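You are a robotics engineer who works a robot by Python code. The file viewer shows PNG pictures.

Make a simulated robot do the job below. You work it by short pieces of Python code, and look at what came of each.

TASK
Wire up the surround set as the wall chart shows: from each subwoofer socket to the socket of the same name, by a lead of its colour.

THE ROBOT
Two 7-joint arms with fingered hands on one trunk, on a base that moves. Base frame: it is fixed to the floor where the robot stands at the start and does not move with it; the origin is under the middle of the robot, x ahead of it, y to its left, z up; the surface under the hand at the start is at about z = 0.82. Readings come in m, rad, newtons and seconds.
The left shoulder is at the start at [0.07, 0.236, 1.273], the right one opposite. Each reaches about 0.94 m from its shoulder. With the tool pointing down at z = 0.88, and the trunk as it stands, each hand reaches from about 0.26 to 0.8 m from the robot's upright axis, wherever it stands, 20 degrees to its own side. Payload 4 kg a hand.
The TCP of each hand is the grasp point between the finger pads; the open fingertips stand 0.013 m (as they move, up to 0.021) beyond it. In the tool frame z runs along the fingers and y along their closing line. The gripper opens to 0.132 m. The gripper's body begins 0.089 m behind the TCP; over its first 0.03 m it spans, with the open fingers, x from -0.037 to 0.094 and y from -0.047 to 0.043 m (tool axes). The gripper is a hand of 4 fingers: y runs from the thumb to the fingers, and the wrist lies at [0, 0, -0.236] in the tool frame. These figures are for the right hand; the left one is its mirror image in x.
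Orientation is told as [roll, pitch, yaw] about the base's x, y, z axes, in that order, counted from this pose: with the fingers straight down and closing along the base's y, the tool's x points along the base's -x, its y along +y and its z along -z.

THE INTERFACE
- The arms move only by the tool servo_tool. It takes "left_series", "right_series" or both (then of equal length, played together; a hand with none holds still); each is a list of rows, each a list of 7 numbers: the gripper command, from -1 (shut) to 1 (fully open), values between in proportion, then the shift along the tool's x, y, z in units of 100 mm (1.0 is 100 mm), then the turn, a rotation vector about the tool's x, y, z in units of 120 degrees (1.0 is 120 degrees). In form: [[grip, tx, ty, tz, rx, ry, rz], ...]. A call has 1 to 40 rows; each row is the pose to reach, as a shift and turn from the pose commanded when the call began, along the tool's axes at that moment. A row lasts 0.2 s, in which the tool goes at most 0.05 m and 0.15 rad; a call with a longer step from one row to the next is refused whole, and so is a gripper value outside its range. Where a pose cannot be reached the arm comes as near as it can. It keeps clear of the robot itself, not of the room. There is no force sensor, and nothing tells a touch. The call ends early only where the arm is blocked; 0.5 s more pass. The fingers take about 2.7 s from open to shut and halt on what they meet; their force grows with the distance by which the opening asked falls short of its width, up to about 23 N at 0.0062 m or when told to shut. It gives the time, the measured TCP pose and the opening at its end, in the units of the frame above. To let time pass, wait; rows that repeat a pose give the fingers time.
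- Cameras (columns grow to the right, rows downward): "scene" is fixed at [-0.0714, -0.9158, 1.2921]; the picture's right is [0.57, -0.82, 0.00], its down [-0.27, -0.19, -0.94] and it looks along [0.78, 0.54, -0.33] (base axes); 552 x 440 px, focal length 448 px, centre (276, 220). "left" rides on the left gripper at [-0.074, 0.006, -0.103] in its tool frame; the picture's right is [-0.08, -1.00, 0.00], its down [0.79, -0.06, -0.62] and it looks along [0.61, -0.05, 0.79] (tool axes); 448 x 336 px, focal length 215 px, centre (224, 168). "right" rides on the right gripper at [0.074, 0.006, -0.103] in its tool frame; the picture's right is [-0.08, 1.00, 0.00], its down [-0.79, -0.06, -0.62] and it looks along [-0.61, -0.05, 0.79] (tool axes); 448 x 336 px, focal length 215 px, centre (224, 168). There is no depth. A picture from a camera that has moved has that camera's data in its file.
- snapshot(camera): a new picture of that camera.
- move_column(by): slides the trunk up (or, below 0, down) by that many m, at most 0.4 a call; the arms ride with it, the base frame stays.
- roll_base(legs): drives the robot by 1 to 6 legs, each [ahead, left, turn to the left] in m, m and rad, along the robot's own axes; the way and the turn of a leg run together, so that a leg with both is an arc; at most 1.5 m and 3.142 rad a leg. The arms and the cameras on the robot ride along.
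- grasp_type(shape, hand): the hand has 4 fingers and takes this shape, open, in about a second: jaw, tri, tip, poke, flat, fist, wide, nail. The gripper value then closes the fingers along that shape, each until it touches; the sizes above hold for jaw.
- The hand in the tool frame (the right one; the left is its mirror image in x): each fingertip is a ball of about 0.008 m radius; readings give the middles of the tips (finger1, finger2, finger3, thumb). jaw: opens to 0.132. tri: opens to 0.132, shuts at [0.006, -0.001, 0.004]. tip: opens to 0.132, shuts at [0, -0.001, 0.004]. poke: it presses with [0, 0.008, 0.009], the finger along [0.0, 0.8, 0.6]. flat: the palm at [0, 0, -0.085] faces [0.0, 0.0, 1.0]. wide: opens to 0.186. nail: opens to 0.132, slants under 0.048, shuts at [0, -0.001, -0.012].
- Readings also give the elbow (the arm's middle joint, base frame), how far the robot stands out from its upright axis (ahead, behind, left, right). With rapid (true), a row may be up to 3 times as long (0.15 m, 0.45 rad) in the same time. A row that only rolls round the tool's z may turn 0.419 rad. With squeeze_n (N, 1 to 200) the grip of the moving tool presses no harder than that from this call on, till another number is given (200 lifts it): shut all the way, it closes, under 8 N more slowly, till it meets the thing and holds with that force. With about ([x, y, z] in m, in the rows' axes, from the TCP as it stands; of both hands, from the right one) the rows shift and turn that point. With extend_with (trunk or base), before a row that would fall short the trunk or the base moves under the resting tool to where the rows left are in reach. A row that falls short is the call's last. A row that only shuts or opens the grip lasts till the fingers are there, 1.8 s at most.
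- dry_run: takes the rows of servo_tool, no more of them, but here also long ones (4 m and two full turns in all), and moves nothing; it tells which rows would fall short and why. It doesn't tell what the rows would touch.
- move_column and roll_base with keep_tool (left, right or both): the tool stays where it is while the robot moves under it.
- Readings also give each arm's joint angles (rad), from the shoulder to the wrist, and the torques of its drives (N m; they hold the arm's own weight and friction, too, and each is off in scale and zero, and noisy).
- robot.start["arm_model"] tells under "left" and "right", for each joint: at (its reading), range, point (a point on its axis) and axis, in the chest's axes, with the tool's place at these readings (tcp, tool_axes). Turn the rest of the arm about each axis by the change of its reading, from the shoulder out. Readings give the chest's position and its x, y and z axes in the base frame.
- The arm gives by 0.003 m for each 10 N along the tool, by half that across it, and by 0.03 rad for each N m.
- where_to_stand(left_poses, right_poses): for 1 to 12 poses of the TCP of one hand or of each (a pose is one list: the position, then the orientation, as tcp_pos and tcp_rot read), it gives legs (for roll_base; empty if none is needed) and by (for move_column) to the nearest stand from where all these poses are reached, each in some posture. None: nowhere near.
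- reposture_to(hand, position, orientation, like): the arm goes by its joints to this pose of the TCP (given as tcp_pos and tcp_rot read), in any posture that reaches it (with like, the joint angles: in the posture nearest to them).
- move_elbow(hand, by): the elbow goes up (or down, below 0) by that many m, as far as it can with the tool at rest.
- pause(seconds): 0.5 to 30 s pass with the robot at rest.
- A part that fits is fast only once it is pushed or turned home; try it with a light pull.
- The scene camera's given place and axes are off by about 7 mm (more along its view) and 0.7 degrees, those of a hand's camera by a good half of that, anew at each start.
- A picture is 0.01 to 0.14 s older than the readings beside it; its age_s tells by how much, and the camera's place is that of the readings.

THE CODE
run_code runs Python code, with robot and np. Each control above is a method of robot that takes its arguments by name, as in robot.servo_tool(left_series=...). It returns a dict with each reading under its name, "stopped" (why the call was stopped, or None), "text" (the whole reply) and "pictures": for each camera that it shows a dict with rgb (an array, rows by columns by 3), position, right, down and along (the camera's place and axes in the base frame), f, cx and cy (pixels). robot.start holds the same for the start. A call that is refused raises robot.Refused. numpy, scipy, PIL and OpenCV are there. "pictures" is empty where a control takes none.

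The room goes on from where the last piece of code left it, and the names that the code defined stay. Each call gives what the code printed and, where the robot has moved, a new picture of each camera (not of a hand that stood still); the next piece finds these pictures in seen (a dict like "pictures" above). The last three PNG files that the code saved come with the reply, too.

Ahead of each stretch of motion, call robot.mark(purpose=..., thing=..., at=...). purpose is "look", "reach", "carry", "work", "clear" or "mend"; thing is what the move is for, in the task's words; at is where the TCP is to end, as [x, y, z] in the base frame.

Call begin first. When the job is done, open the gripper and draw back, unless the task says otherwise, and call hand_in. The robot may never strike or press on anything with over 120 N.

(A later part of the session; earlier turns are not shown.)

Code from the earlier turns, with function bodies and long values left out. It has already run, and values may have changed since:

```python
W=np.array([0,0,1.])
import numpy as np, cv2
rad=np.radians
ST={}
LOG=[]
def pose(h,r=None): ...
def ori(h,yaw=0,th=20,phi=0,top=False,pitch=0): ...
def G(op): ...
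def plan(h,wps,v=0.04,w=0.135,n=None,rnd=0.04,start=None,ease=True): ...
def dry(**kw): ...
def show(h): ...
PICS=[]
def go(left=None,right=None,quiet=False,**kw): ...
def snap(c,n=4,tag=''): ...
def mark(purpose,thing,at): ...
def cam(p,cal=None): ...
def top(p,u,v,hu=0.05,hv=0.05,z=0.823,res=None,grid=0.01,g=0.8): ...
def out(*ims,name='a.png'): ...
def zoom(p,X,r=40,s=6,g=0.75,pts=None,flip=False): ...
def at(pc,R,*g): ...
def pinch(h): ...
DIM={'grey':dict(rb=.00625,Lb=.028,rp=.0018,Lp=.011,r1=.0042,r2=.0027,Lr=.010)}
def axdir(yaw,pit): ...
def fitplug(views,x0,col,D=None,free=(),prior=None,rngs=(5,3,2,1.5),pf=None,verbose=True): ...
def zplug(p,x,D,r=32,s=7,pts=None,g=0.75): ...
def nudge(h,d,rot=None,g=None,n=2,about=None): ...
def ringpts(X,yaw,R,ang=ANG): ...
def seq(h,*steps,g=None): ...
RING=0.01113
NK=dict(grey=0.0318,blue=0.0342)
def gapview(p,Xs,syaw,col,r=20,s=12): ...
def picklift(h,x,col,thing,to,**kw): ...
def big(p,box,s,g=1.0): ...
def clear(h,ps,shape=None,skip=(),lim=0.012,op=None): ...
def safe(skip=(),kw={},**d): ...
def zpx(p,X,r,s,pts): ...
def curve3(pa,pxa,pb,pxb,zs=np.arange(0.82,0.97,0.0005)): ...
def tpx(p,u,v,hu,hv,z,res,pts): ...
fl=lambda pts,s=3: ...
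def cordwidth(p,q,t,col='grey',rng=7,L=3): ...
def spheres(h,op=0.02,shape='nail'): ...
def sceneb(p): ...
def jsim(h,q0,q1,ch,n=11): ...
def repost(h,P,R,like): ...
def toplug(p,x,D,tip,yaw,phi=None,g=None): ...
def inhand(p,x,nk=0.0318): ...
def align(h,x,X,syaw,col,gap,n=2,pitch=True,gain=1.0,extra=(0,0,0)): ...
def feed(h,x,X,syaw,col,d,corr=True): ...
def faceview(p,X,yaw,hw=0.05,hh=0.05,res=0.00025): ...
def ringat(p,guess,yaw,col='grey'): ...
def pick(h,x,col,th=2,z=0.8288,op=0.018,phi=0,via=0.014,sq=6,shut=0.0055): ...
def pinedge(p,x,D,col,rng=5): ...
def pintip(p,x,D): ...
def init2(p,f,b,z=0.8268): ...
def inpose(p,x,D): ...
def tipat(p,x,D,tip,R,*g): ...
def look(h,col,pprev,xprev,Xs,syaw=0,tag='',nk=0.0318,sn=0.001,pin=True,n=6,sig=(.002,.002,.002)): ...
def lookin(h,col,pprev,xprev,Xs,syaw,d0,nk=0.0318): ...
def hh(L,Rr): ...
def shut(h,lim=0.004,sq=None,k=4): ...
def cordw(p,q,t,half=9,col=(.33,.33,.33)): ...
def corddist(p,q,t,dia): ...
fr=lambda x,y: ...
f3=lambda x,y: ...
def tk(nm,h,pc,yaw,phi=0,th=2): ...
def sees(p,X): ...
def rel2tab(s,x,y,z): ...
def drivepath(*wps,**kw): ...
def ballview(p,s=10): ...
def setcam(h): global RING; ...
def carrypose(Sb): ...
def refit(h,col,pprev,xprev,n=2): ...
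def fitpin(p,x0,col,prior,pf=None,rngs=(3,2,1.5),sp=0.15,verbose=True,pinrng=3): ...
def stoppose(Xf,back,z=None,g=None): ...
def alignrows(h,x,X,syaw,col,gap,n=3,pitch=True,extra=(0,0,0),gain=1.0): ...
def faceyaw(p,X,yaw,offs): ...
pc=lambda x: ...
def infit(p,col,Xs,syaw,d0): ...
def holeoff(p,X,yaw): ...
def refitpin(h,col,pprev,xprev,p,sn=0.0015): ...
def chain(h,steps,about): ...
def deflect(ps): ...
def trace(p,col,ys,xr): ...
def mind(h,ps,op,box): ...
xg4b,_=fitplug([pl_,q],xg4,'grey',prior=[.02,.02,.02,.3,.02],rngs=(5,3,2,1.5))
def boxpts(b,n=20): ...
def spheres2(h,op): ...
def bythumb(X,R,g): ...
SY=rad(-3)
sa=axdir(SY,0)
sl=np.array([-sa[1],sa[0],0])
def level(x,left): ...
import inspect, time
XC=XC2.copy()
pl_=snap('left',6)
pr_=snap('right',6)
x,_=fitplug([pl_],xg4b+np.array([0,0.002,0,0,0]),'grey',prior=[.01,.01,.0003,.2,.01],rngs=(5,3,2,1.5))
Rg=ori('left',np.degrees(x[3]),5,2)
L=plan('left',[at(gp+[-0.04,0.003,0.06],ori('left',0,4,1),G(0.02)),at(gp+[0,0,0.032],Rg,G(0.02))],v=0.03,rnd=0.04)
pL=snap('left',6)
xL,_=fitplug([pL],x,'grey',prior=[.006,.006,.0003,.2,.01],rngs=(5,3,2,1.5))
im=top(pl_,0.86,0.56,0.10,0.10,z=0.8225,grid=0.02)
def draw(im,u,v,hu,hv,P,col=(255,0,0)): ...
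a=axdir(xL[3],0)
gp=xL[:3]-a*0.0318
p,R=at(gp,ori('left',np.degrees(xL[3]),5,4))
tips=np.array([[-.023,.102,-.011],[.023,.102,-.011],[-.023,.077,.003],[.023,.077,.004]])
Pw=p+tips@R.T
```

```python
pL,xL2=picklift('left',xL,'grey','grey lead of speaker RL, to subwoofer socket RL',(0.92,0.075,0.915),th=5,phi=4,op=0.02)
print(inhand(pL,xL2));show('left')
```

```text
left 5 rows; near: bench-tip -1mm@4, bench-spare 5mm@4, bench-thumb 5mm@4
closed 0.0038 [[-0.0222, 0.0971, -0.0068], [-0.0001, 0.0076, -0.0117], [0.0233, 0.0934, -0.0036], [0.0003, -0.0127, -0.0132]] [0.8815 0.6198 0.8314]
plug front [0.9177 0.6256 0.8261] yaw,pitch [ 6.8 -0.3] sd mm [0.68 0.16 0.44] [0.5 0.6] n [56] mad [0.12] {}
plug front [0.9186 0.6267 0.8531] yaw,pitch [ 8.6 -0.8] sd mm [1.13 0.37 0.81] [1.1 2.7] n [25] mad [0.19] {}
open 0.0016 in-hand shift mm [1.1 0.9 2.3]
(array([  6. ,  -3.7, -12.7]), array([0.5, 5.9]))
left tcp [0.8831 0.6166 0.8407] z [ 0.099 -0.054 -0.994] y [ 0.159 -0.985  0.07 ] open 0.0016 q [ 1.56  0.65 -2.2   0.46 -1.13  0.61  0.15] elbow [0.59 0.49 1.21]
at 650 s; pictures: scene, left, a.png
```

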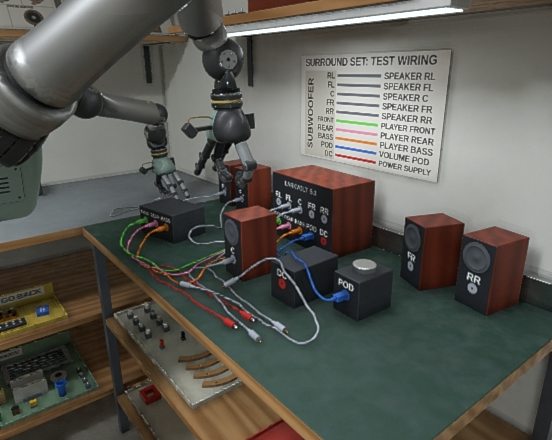

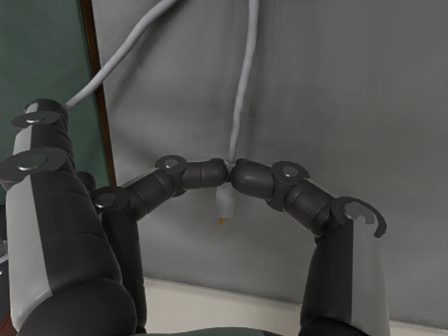

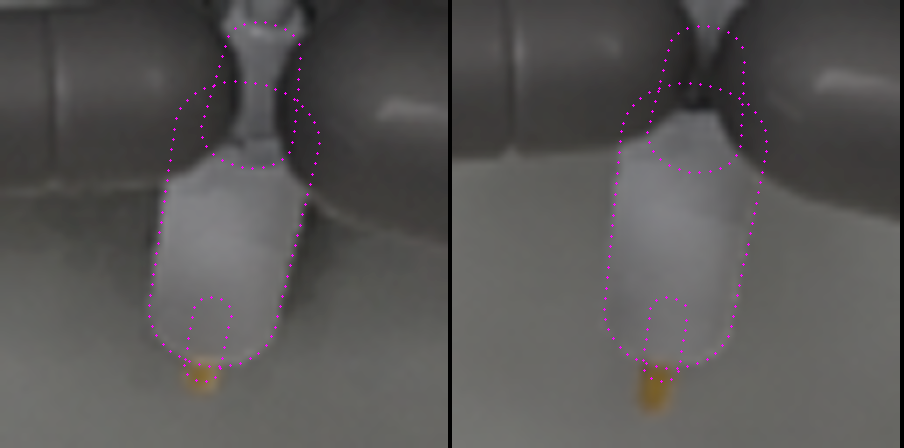

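```python
p=snap('left',10)
P,R=p['pose'];n0=P+R@np.array([0.001,-0.003,-0.009]);x0=np.r_[n0+axdir(rad(8),rad(10))*0.0318,rad(8),rad(10)]
x=fitpin(p,x0,'grey',[.006,.006,.006,.15,.2],pf=lambda x:(x[:3]-axdir(*x[3:5])*0.0318-n0)/0.0015,rngs=(6,4,2,1.5),pinrng=4);print(inhand(p,x))
im=zplug(p,x,DIM['grey'],32,9,g=1.0).astype(float);im=np.clip((im-20)*2,0,255).astype(np.uint8)
out(im[::-1,::-1].copy(),big(p,(190,150,262,232),7));pL,xL2=p,x
```

```text
plug front [0.914  0.6258 0.8572] yaw,pitch [ 7.5 12.6] sd mm [1.15 0.26 0.72] [0.6 1.3] n [31] mad [0.21] {}
  body only: pitch 13.8 z 0.8575; pin edge strength 20
(array([ 1.8, -4.3, -9.7]), array([ 2.5, -7.4]))
at 650 s; pictures: a.png
```

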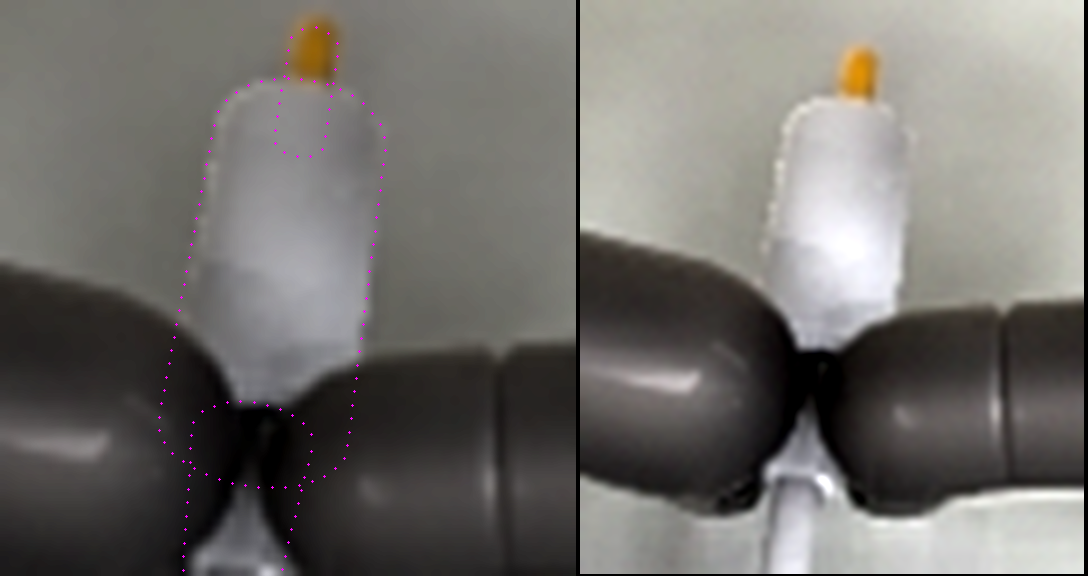

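```python
XRL=XC+sl*0.1;XRL[2]=0.9255;print(XRL,ST['left_fingertips'])
tg=toplug(pL,level(xL2,6.5),DIM['grey'],XRL-sa*0.020-W*0.003,np.degrees(SY),phi=16)
print(tg[0],tg[1][:,2],np.degrees(np.arcsin(tg[1][:,2]@sa)))
p0,R0=pose('left')
L=plan('left',[(np.array([0.868,0.60,0.89]),R0),(np.array([0.865,0.50,0.955]),ori('left',6,4,4)),(np.array([0.875,0.28,0.985]),ori('left',0,3,10)),(tg[0]+[-0.018,0.02,0.04],tg[1]),tg],v=0.04,rnd=0.05)
print(clear('left',L),dry(left=L)[:300]);hh(L,[pose('right')])
```

```text
[0.976  0.0737 0.9255] [[-0.0224, 0.0875, -0.0016], [0.0002, 0.0073, -0.0114], [0.0225, 0.0889, -0.0023], [-0.0006, -0.0121, -0.0126]]
[0.9121 0.0701 0.9144] [-0.0297 -0.2744 -0.9611] -0.8761884657583647
left 18 rows; near: 
True every row is in reach
left fingertips at the last pose, as now bent (base frame): [[0.843, -0.273, 0.943], [0.89, -0.202, 0.928], [0.887, -0.287, 0.942], [0.896, -0.184, 0.925]]
hands apart 0.189 at row 15 (cam-spare)
at 650 s; pictures: scene
```

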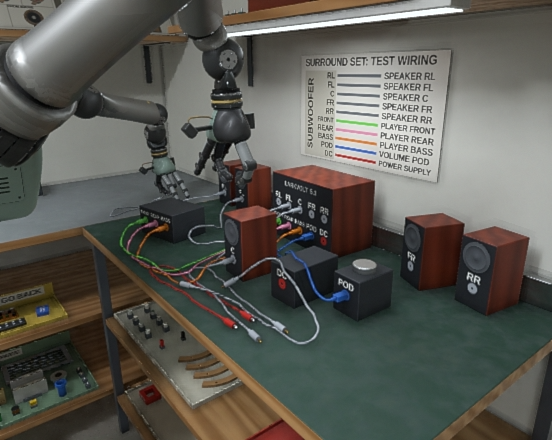

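```python
L1=plan('left',[(np.array([0.868,0.60,0.89]),R0),(np.array([0.865,0.50,0.955]),ori('left',6,4,4)),(np.array([0.875,0.28,0.985]),ori('left',0,3,10)),(np.array([0.885,0.16,0.97]),ori('left',-2,1,14))],v=0.04,rnd=0.05)
r=safe(left=L1,kw=dict(squeeze_n=11))
time.sleep(.4);pL,xL2=refitpin('left','grey',pL,xL2,snap('left',6))
out(big(pL,(0,0,448,336),2),name='l.png');out(big(snap('right',3),(0,0,448,336),2),name='r.png')
```

```text
left 15 rows; near: 
t 653.6 rows 15 err mm [-0.6  3.   1.5] deg [-0.03  0.11 -0.07]
left tcp [0.8844 0.163  0.9715] z [ 0.007 -0.243 -0.97 ] y [-0.035 -0.97   0.243] open 0.0 q [ 1.84  0.32 -1.93  1.15 -1.21  0.49  0.87] elbow [0.63 0.39 1.3 ]
plug front [0.9171 0.1649 0.9841] yaw,pitch [-1.8 10.2] sd mm [0.85 0.16 0.62] [0.6 0.9] n [61] mad [0.12] {}
  body only: pitch 9.0 z 0.9838; pin edge strength 23
in hand [ 1.4 -1.1 -7.4] [ 2.2 -9.1]
at 654 s; pictures: scene, left, l.png, r.png
```

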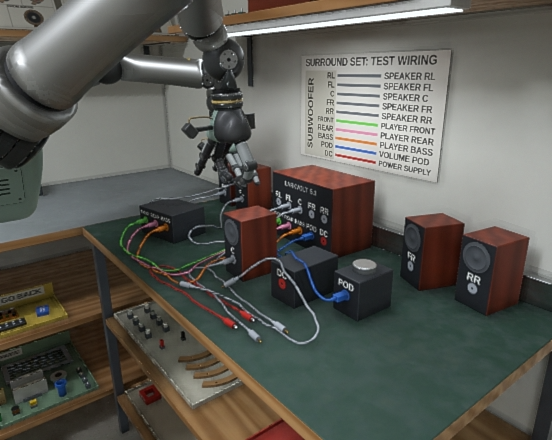

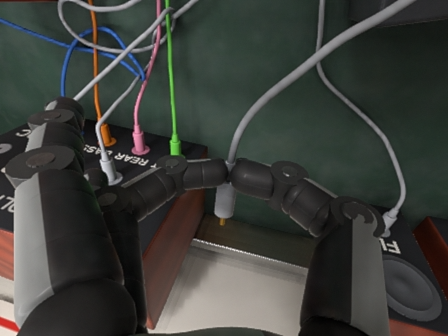

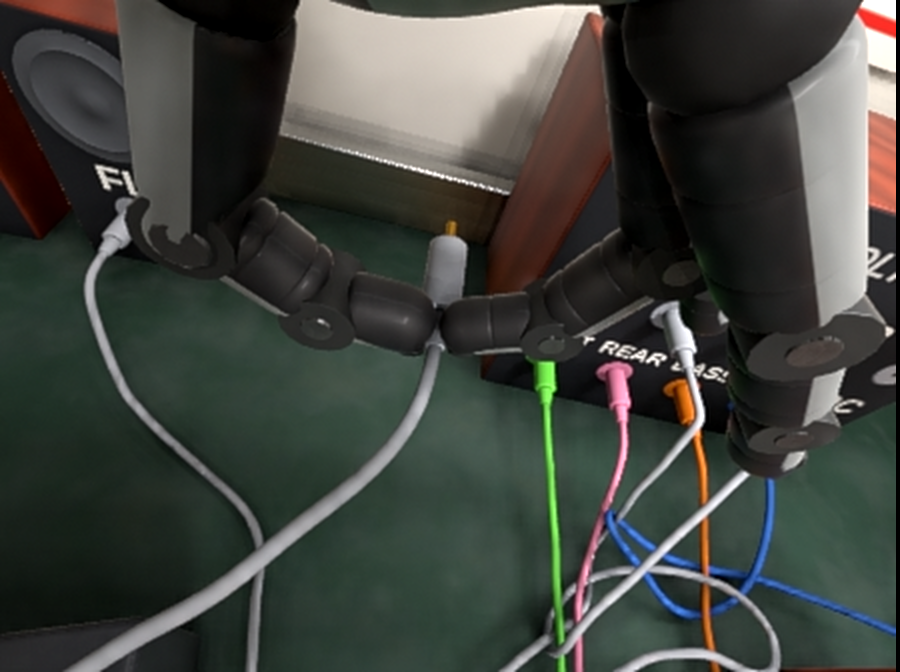

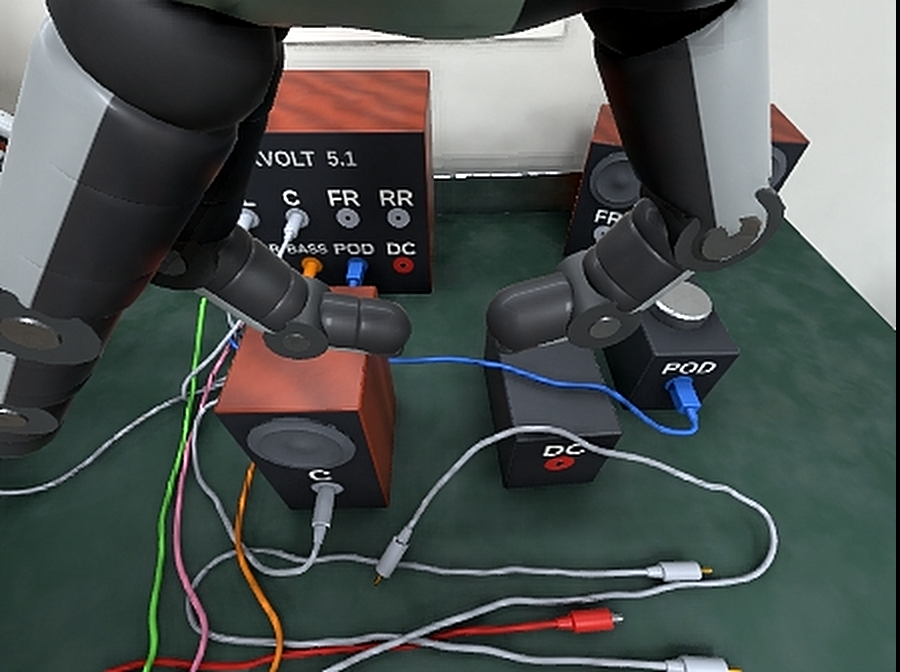

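```python
ps_=snap('scene',8)
out(big(ps_,(90,140,330,270),5,0.8)[::-1,::-1].copy(),name='s.png')
```

```text
at 654 s; pictures: s.png
```

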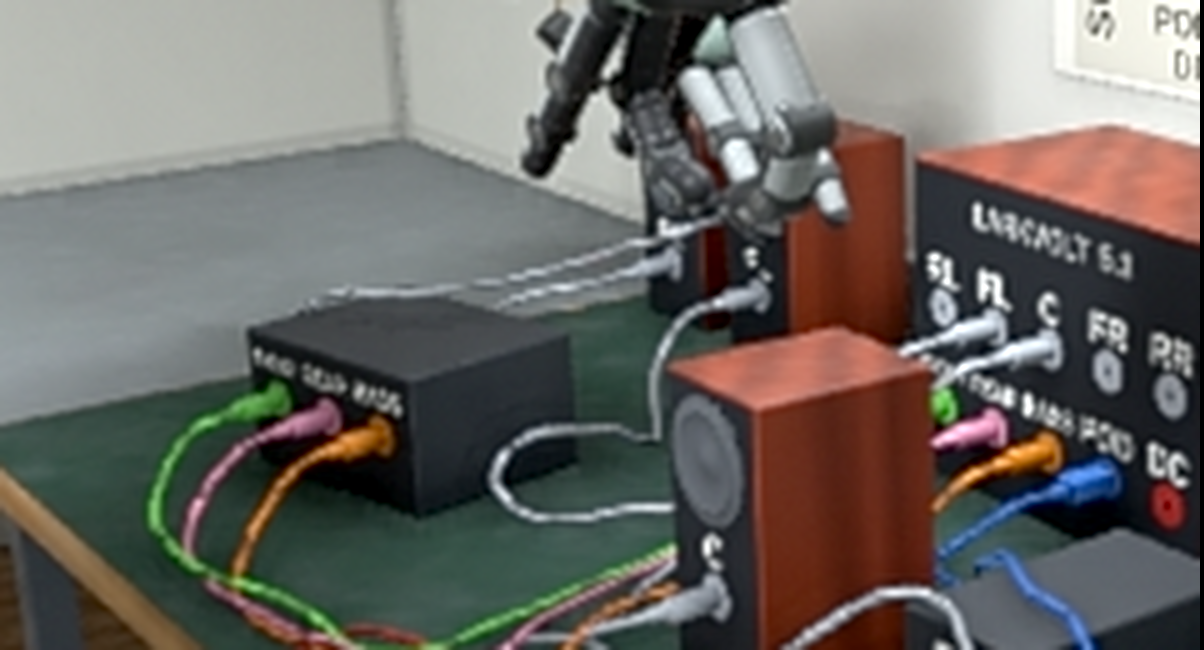

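```python
tg=toplug(pL,level(xL2,7),DIM['grey'],XRL-sa*0.015-W*0.0045,np.degrees(SY),phi=16)
print(tg[0],np.degrees(np.arcsin(tg[1][:,2]@sa)))
L=plan('left',[(tg[0]+[-0.014,0.012,0.032],tg[1]),tg],v=0.025,rnd=0.03)
r=safe(left=L)
pL,xL2,X1=look('left','grey',pL,xL2,XRL,syaw=SY)
out(zplug(pL,xL2,DIM['grey'],40,7,pts=ringpts(X1,SY,RING))[::-1,::-1].copy());out(big(pL,(0,0,448,336),2),name='l.png');print(ST['left_fingertips'])
```

```text
[0.9174 0.0736 0.9143] -2.2995023905993737
left 7 rows; near: 
t 655.6 rows 7 err mm [-0.6 -3.5  0.3] deg [ 0.17 -0.24  0.04]
left tcp [0.9169 0.0701 0.9146] z [-0.05  -0.27  -0.961] y [-0.042 -0.961  0.272] open 0.0 q [ 1.68 -0.11 -2.17  0.53 -1.13  0.82  0.78] elbow [0.64 0.24 1.25]
plug front [0.9519 0.0743 0.9224] yaw,pitch [-2.8  5.6] sd mm [0.68 0.16 0.55] [0.4 0.8] n [69] mad [0.14] {}
  body only: pitch 5.8 z 0.9225; pin edge strength 22
ring [0.9752 0.0753 0.9249] yaw -3.0 sd mm [0.43 0.09 0.31] n 69 mad 0.07
tip-socket mm (along,left,up) [-13.3  -2.2  -1.5] yaw err 0.2 in hand [ 2.9 -4.4 -6.2] [ 1.8 -7.5]
[[-0.0234, 0.0843, 0.0016], [0.0002, 0.0073, -0.0114], [0.023, 0.0828, 0.0018], [-0.0004, -0.0118, -0.0127]]
at 656 s; pictures: scene, left, a.png, l.png
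```

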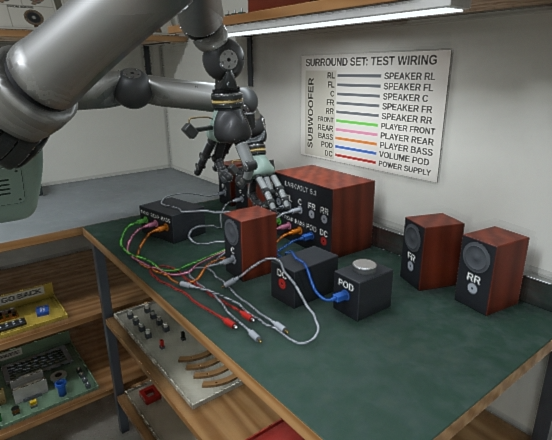

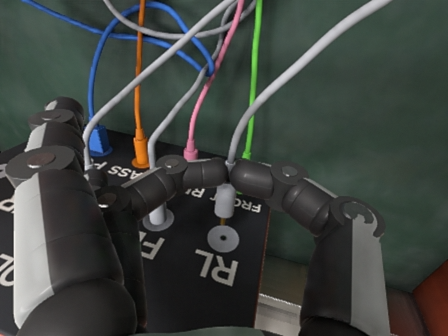

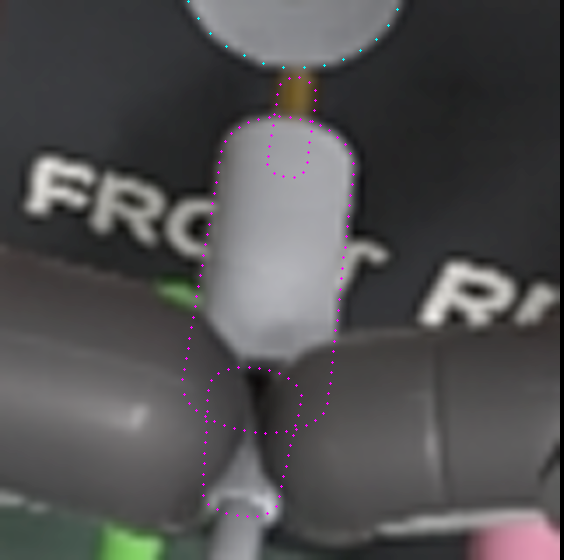

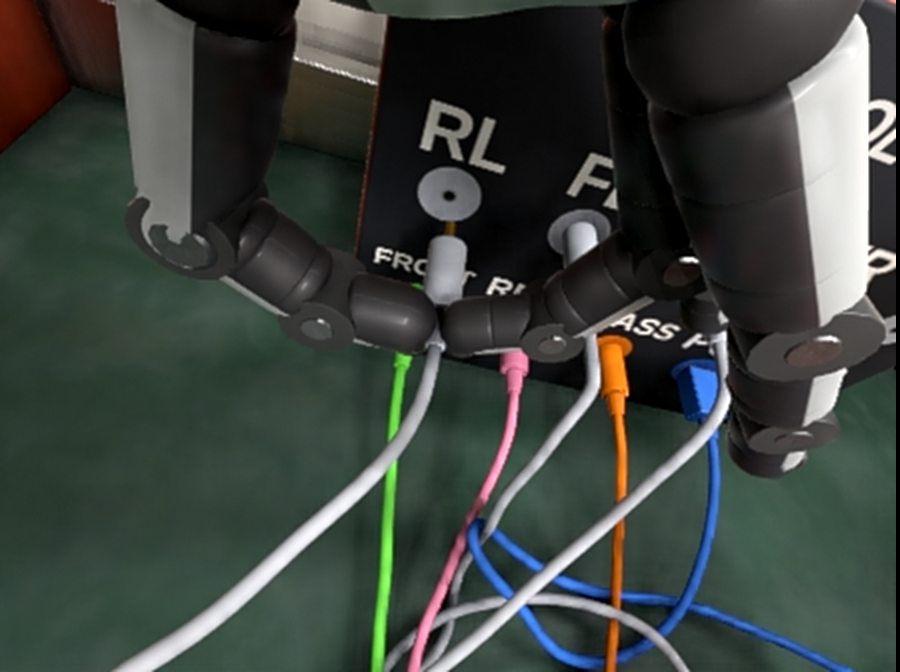

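```python
XRL=X1.copy()
mark('work','grey plug into subwoofer socket RL',pose('left')[0]+sa*0.025)
r=go(left=nudge('left',sa*0.010+sl*0.002+W*0.0013,n=2),quiet=True)
pL,xL2,X1=look('left','grey',pL,xL2,XRL,syaw=SY,pin=False)
out(zplug(pL,xL2,DIM['grey'],30,10,pts=ringpts(X1,SY,RING))[::-1,::-1].copy(),zoom(pL,X1,16,18,flip=True))
```

```text
plug front [0.9581 0.077  0.924 ] yaw,pitch [-2.9  5.7] sd mm [0.8 0.2 0.8] [0.6 2.4] n [73] mad [0.17] {}
ring [0.9734 0.0757 0.9265] yaw -3.0 sd mm [0.42 0.1  0.31] n 62 mad 0.06
tip-socket mm (along,left,up) [-5.4  0.5 -1.5] yaw err 0.1 in hand [ 0.4 -4.3 -7.7] [ 1.9 -7.5]
at 657 s; pictures: scene, left, a.png
```

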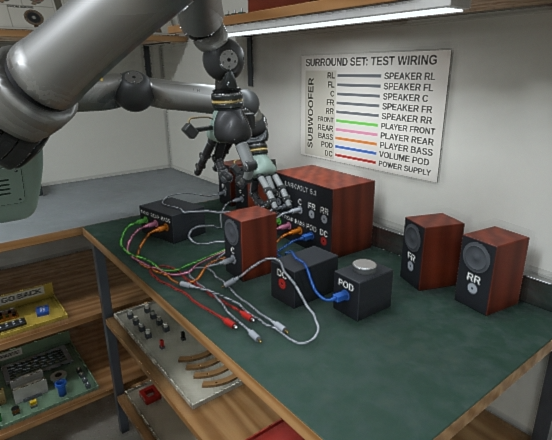

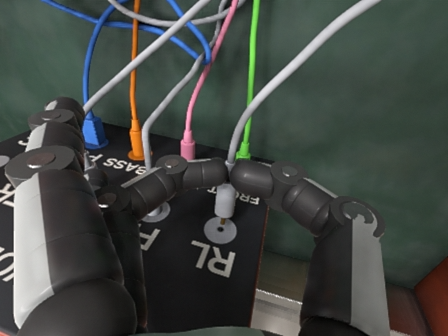

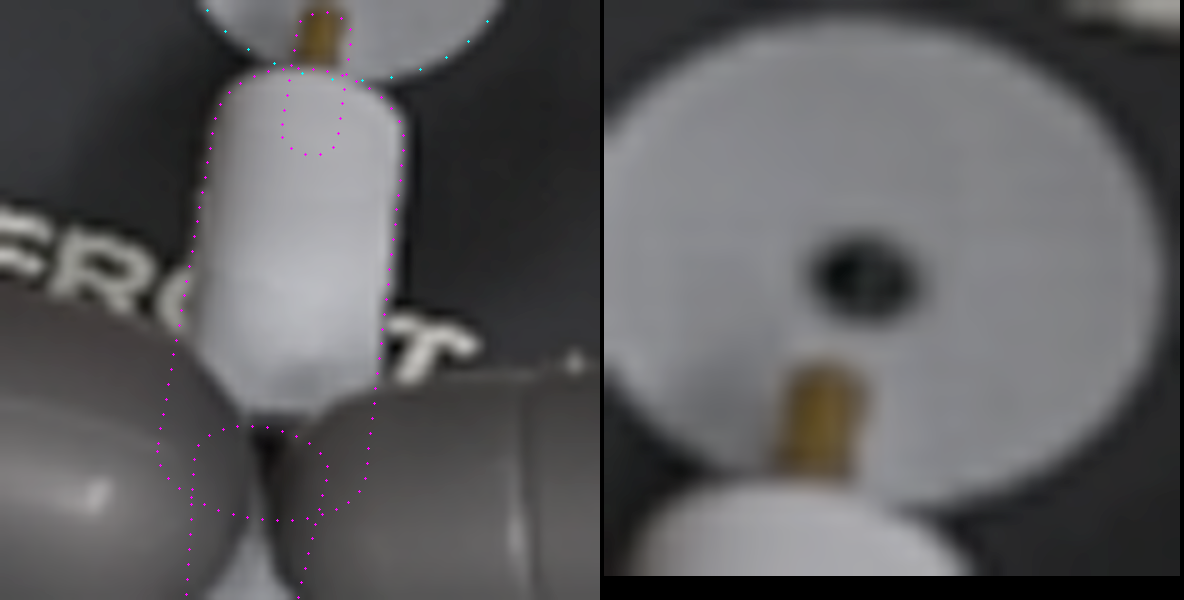

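```python
r=go(left=nudge('left',sa*0.0036-sl*0.0005+W*0.0012,n=1),quiet=True)
pL,xL2,X1=look('left','grey',pL,xL2,X1,syaw=SY,pin=False)
out(zplug(pL,xL2,DIM['grey'],30,10,pts=ringpts(X1,SY,RING))[::-1,::-1].copy(),zoom(pL,X1,16,18,flip=True))
```

```text
plug front [0.9624 0.0758 0.9249] yaw,pitch [-3.   5.1] sd mm [0.78 0.21 0.79] [0.7 2.4] n [66] mad [0.12] {}
ring [0.9742 0.0756 0.9269] yaw -3.0 sd mm [0.44 0.1  0.33] n 57 mad 0.06
tip-socket mm (along,left,up) [-1.8 -0.4 -1.1] yaw err -0.0 in hand [ 1.5 -3.2 -8.3] [ 1.9 -7. ]
at 658 s; pictures: scene, a.png
```

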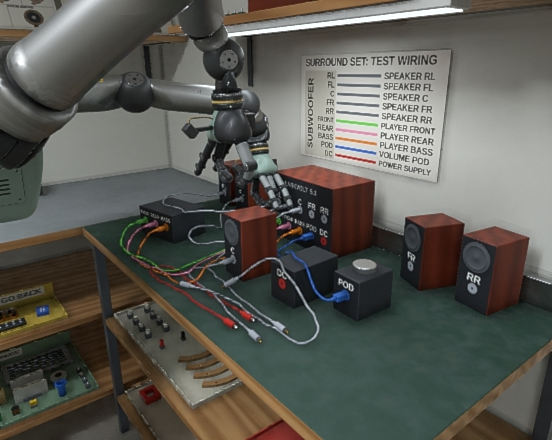

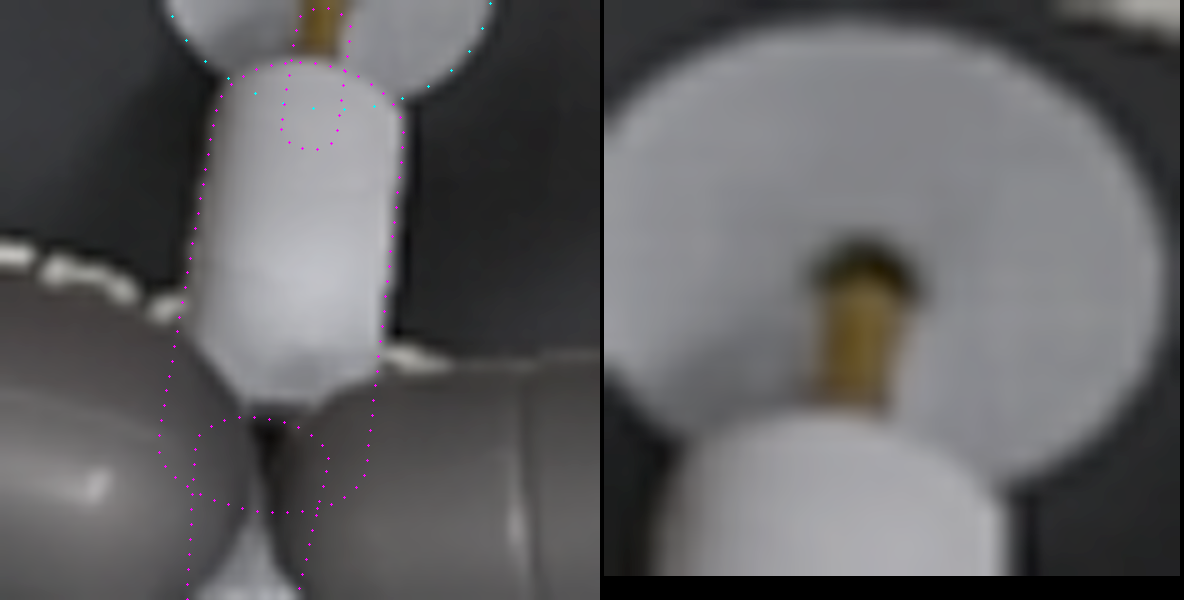

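```python
T0=LOG[-1];XRL=X1.copy()
r=go(left=seq('left',sl*0.0002+W*0.0006+sa*0.001,sl*0.0002+W*0.0006+sa*0.0058),quiet=True)
pL,xL2,X1=lookin('left','grey',pL,xL2,XRL,SY,0.003)
infit(pL,'grey',X1,SY,0.003)
out(zplug(pL,xL2,DIM['grey'],30,10,pts=ringpts(X1,SY,RING))[::-1,::-1].copy(),zoom(pL,X1,16,18,flip=True))
```

```text
depth 1.7 yaw err 0.1 pitch 6.7 in hand [-0.5 -2.8 -6.3] [ 2.3 -8.7] socket [0.9746 0.0749 0.9269] moved [ 0.4 -0.7  0. ] open 0.0
force on hand [-4.2 -0.   0.8] resid [-1.3  0.8  0.7 -1.7 -0.1  0.5 -1.2]
465 depth 1.6 yaw 0.2 pitch 7.2 ring [0.9746 0.0749 0.9269] pinch-ring [-39.2   0.8   0.8] hand yaw -3.1
at 659 s; pictures: scene, left, a.png
```

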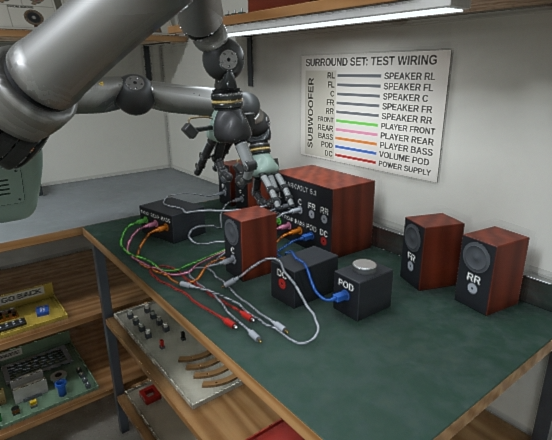

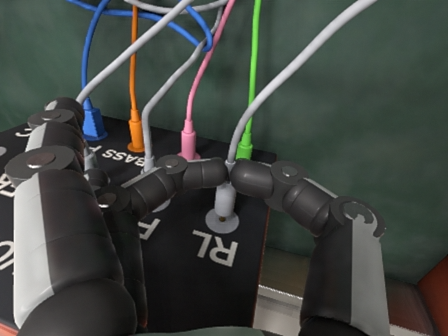

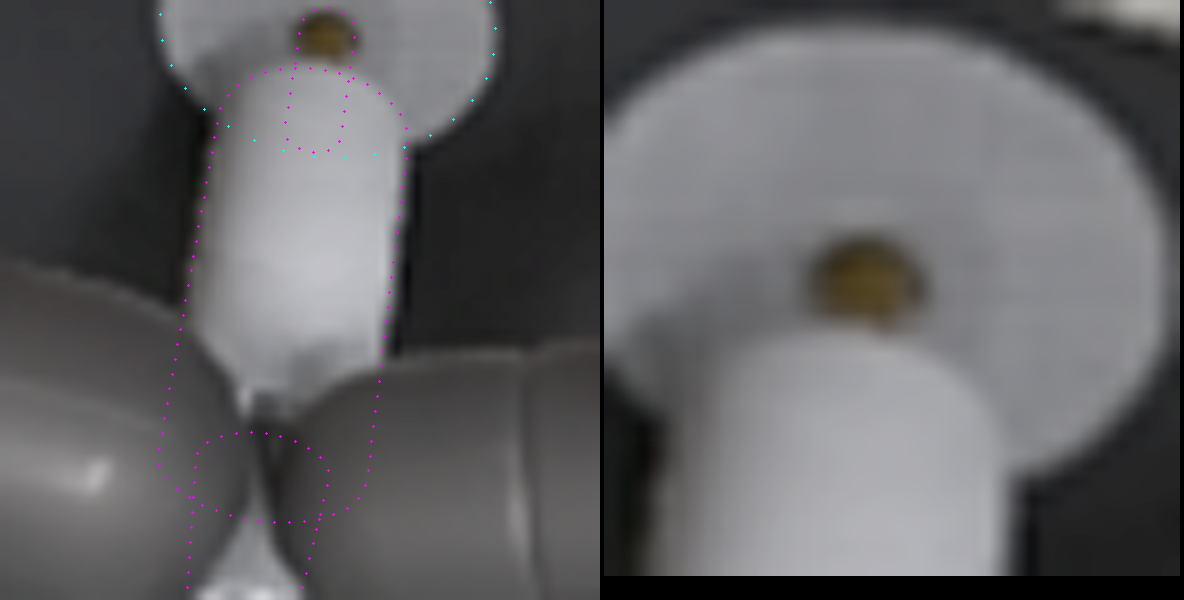

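```python
ab=pinch('left')
r=go(left=chain('left',[(W*0.0022+sa*0.001,-sl*2.2),(W*0.0045+sa*0.003,-sl*4.5),(W*0.0048+sa*0.006,-sl*5)],ab),quiet=True)
pL,xL2,X1=lookin('left','grey',pL,xL2,XRL,SY,0.005)
infit(pL,'grey',X1,SY,0.005);show('left')
out(zplug(pL,xL2,DIM['grey'],30,10,pts=ringpts(X1,SY,RING))[::-1,::-1].copy(),zoom(pL,X1,16,18,flip=True))
```

```text
depth 5.9 yaw err 1.3 pitch 1.8 in hand [ 0.5 -3.5 -6. ] [-1.4 -0.3] socket [0.9744 0.0748 0.9272] moved [ 0.1 -0.8  0.3] open 0.0
force on hand [-11.1   2.3   0.1] resid [-0.3  1.1  2.8  0.9 -0.6 -1.  -0.6]
466 depth 5.4 yaw 1.0 pitch -0.2 ring [0.9744 0.0748 0.9272] pinch-ring [-35.3  -0.2   4.3] hand yaw -3.2
left tcp [0.9379 0.0708 0.921 ] z [ 0.017 -0.274 -0.962] y [-0.063 -0.96   0.272] open 0.0 q [ 1.7  -0.1  -2.21  0.56 -1.03  0.8   0.84] elbow [0.64 0.24 1.25]
at 660 s; pictures: scene, left, a.png
```

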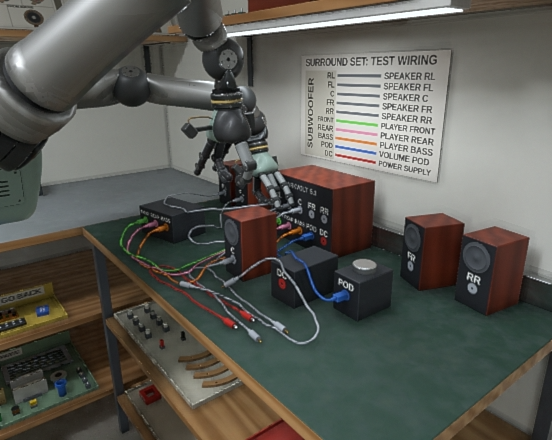

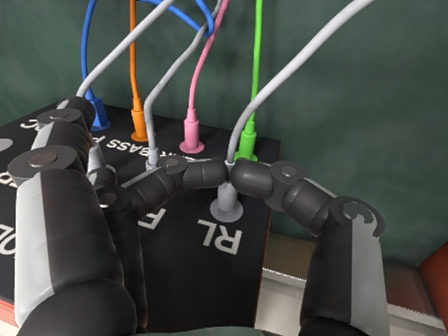

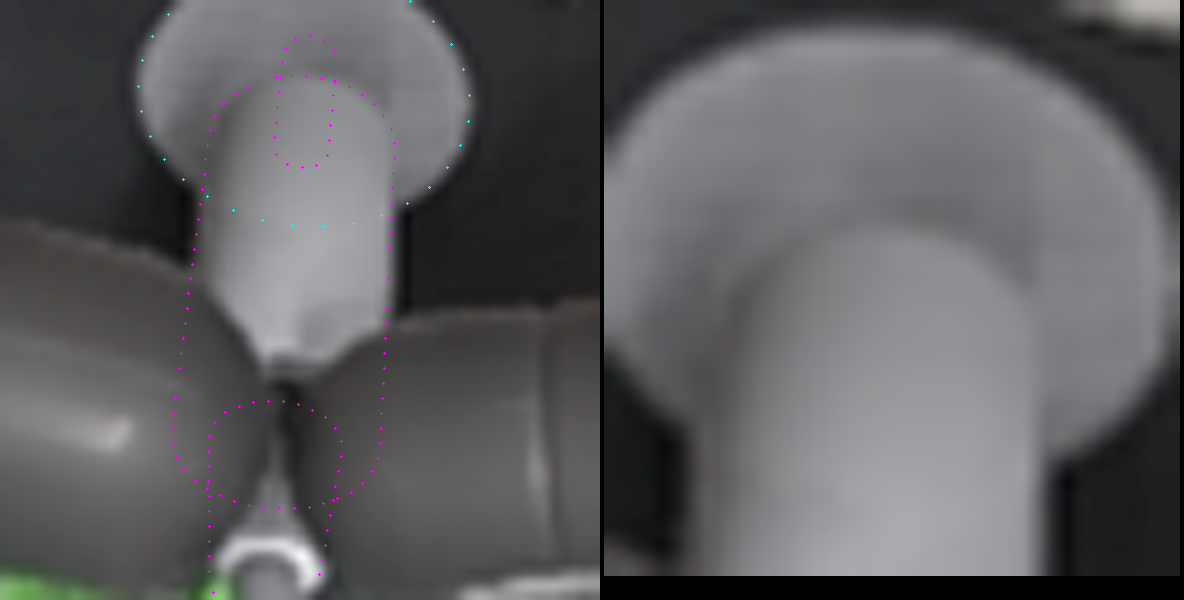

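```python
ab=pinch('left')
r=go(left=chain('left',[(W*0.0001+sa*0.0035+sl*0.0002,-sl*1.8),(W*0.0002+sa*0.007+sl*0.0004,-sl*3.2),(W*0.0002+sa*0.0098+sl*0.0004,-sl*4)],ab),quiet=True)
pL,xL2,X1=lookin('left','grey',pL,xL2,XRL,SY,0.009)
infit(pL,'grey',X1,SY,0.009);show('left')
out(zplug(pL,xL2,DIM['grey'],30,10,pts=ringpts(X1,SY,RING))[::-1,::-1].copy(),gapview(pL,X1,SY,'grey')[::-1,::-1].copy())
```

```text
depth 10.0 yaw err 1.9 pitch 3.6 in hand [ 1.7 -2.1 -7.4] [-2.7  1.3] socket [0.9745 0.0751 0.9277] moved [ 0.2 -0.5  0.8] open 0.0
force on hand [-23.2   4.3  -0.5] resid [-0.4  2.9  4.9  3.7 -0.8 -2.5 -1.4]
467 depth 9.8 yaw 1.8 pitch 3.1 ring [0.9745 0.0751 0.9277] pinch-ring [-31.2   0.7   3.6] hand yaw -3.4
left tcp [0.9415 0.072  0.9189] z [ 0.078 -0.279 -0.957] y [-0.083 -0.959  0.272] open 0.0 q [ 1.71 -0.03 -2.1   0.67 -1.02  0.64  0.84] elbow [0.64 0.27 1.26]
at 661 s; pictures: scene, left, a.png
```

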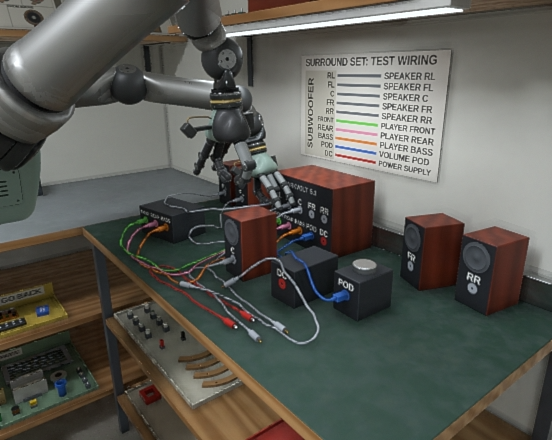

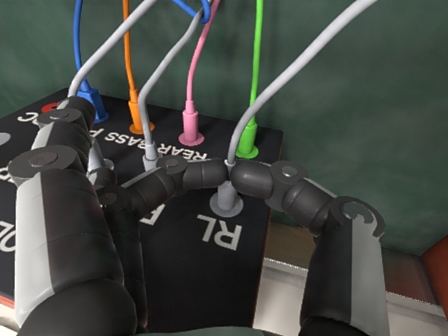

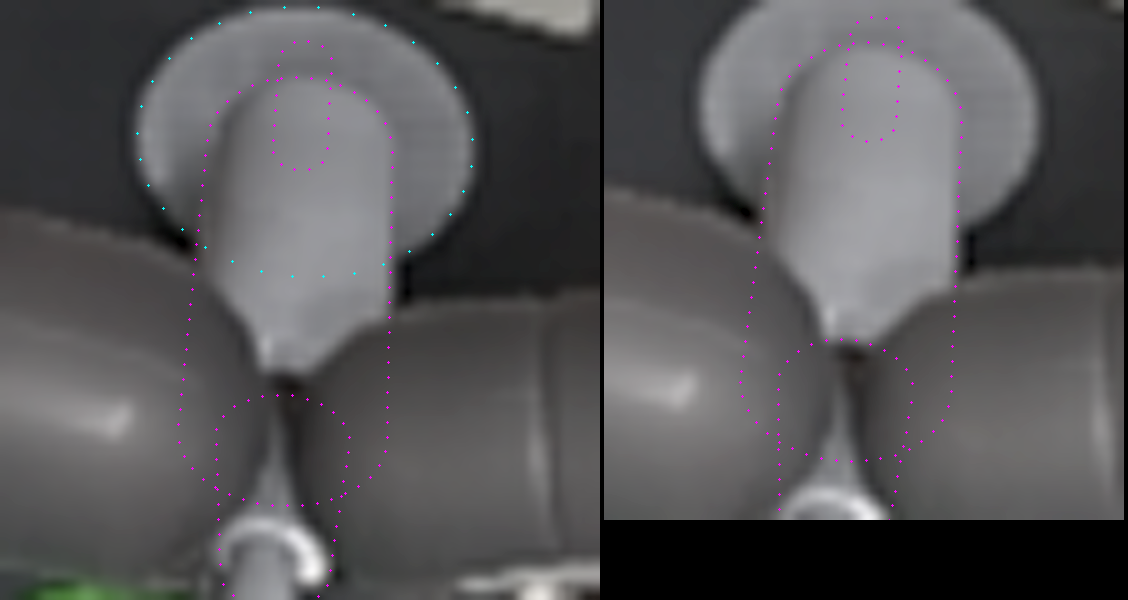

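```python
r=go(left=seq('left',-sa*0.007,-sa*0.013),quiet=True)
pL,xL2,X2=lookin('left','grey',pL,xL2,X1,SY,0.0095)
infit(pL,'grey',X2,SY,0.0095)
out(zplug(pL,xL2,DIM['grey'],30,10,pts=ringpts(X2,SY,RING))[::-1,::-1].copy(),gapview(pL,X2,SY,'grey')[::-1,::-1].copy())
```

```text
depth 9.3 yaw err 0.6 pitch 2.1 in hand [ 1.9 -3.9 -5. ] [-2.   3.8] socket [0.9754 0.0753 0.9267] moved [ 0.9  0.2 -1. ] open 0.0
force on hand [ 4.   0.8 -1.6] resid [-1.1  2.4  6.6  4.7 -1.3 -3.8 -0.2]
468 depth 10.1 yaw 1.2 pitch 4.8 ring [0.9754 0.0753 0.9267] pinch-ring [-33.2   1.    4.9] hand yaw -3.3
at 661 s; pictures: scene, a.png
```

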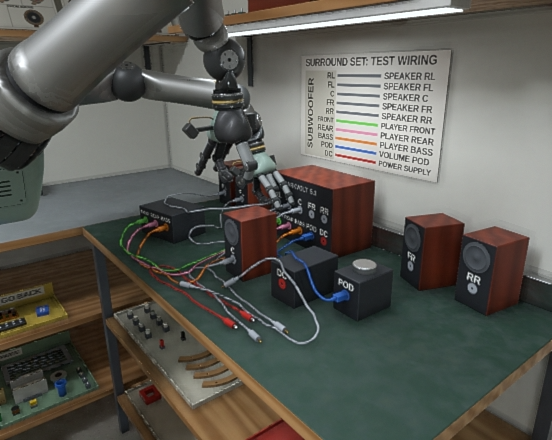

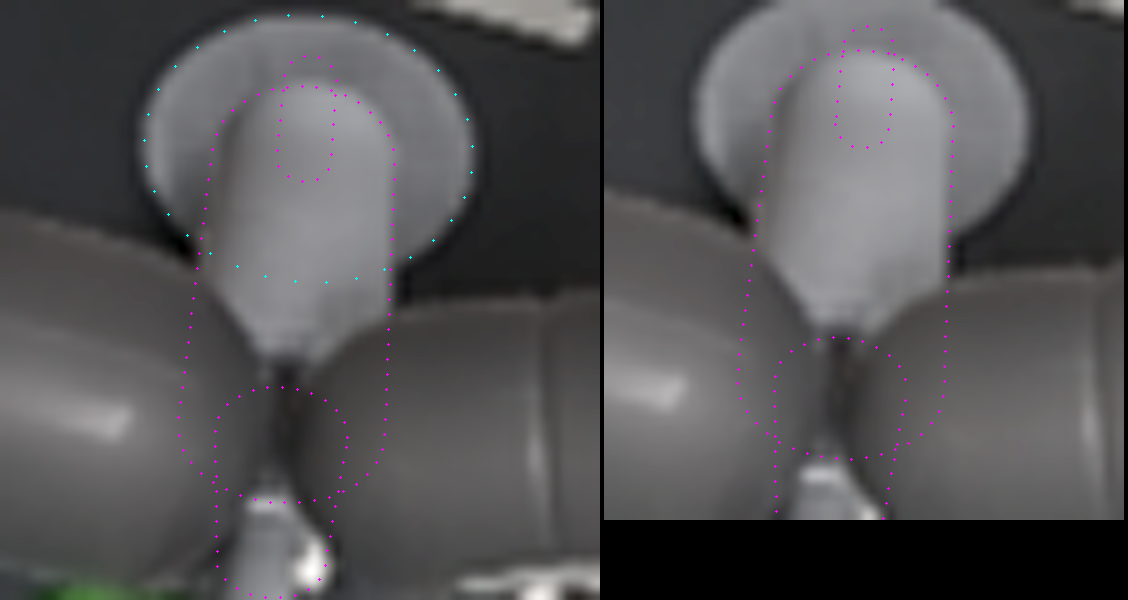

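```python
XRL=X2.copy()
setcam('right');pHeap=snap('right',8);ps_=sceneb(snap('scene',10))
out(top(pHeap,0.78,-0.17,0.25,0.33,z=0.8235,res=0.0006,grid=0.05),name='a.png')
out(top(ps_,0.78,-0.17,0.25,0.33,z=0.8235,res=0.0006,grid=0.05),name='b.png')
out(big(ps_,(120,190,400,370),4,0.8)[::-1,::-1].copy(),name='s.png')
```

```text
at 661 s; pictures: a.png, b.png, s.png
```

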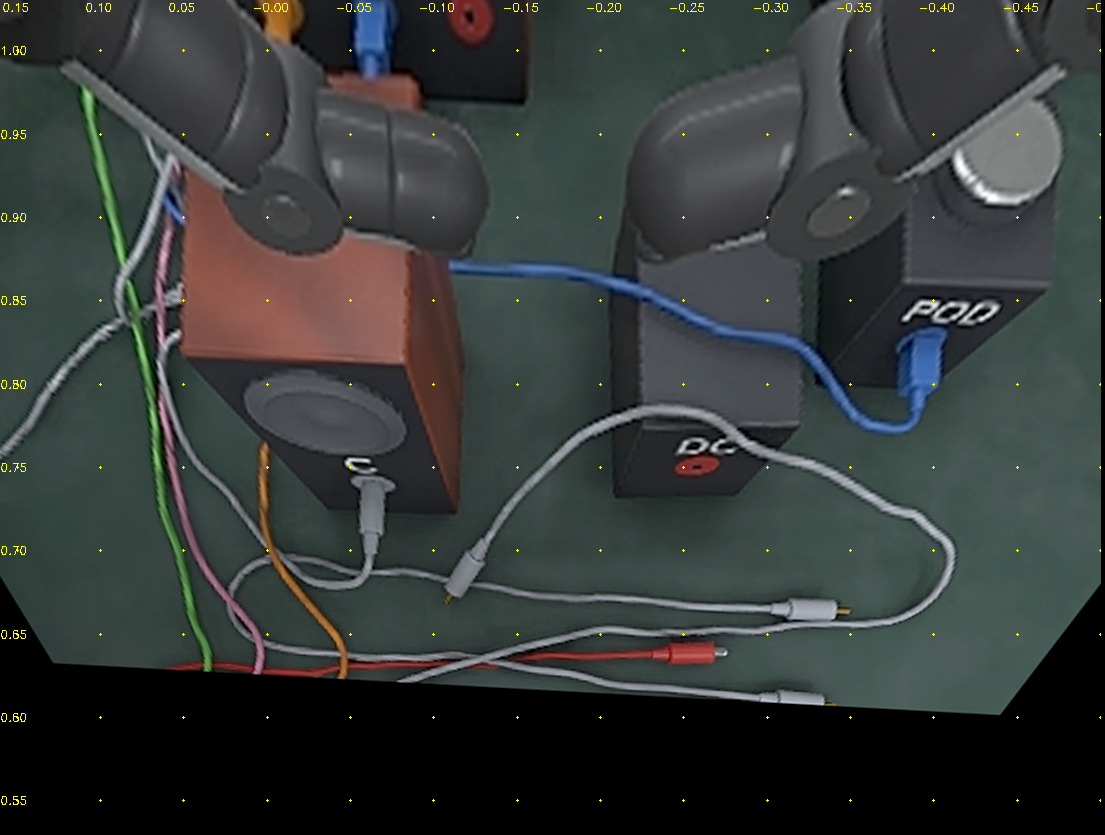

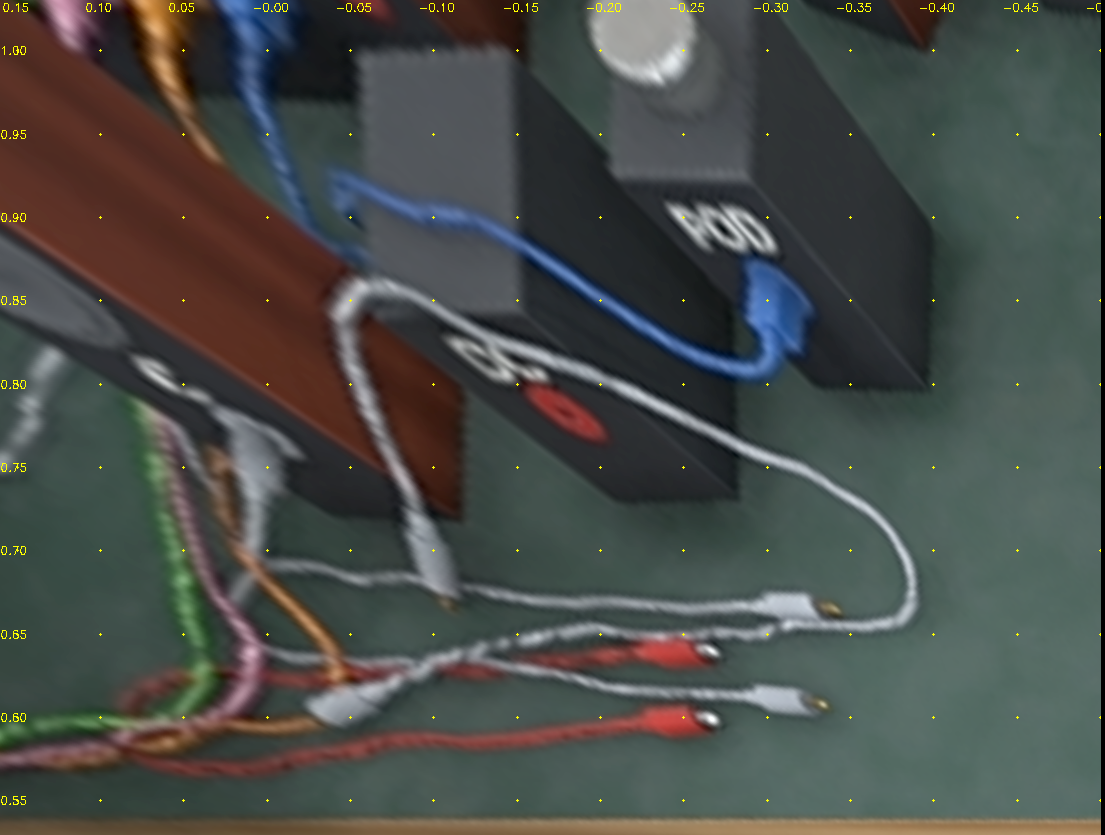

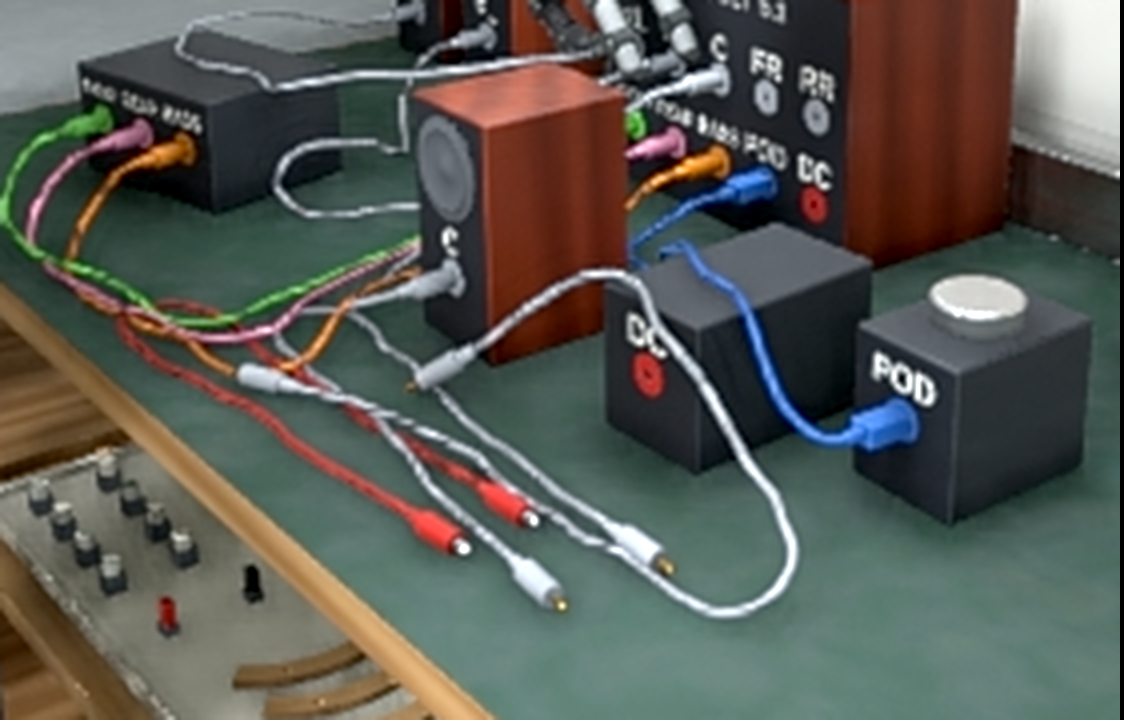

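```python
out(zoom(pHeap,(250,62),24,12),zoom(ps_,(232,280),20,14),zoom(ps_,(186,284),20,14),name='a.png')
print([ (q['id'],q['cam'],q['t'],cam(q)[0].round(2)) for q in PICS[405:] if q['cam']!='scene' and cam(q)[0][0]<0.7 and cam(q)[0][1]<0.2])
```

```text
[(452, 'right', 639.1, array([0.65, 0.05, 1.17])), (454, 'right', 643.0, array([ 0.6 , -0.15,  1.17])), (460, 'right', 653.6, array([ 0.6 , -0.15,  1.17])), (469, 'right', 661.4, array([ 0.6 , -0.16,  1.17]))]
at 661 s; pictures: a.png
```

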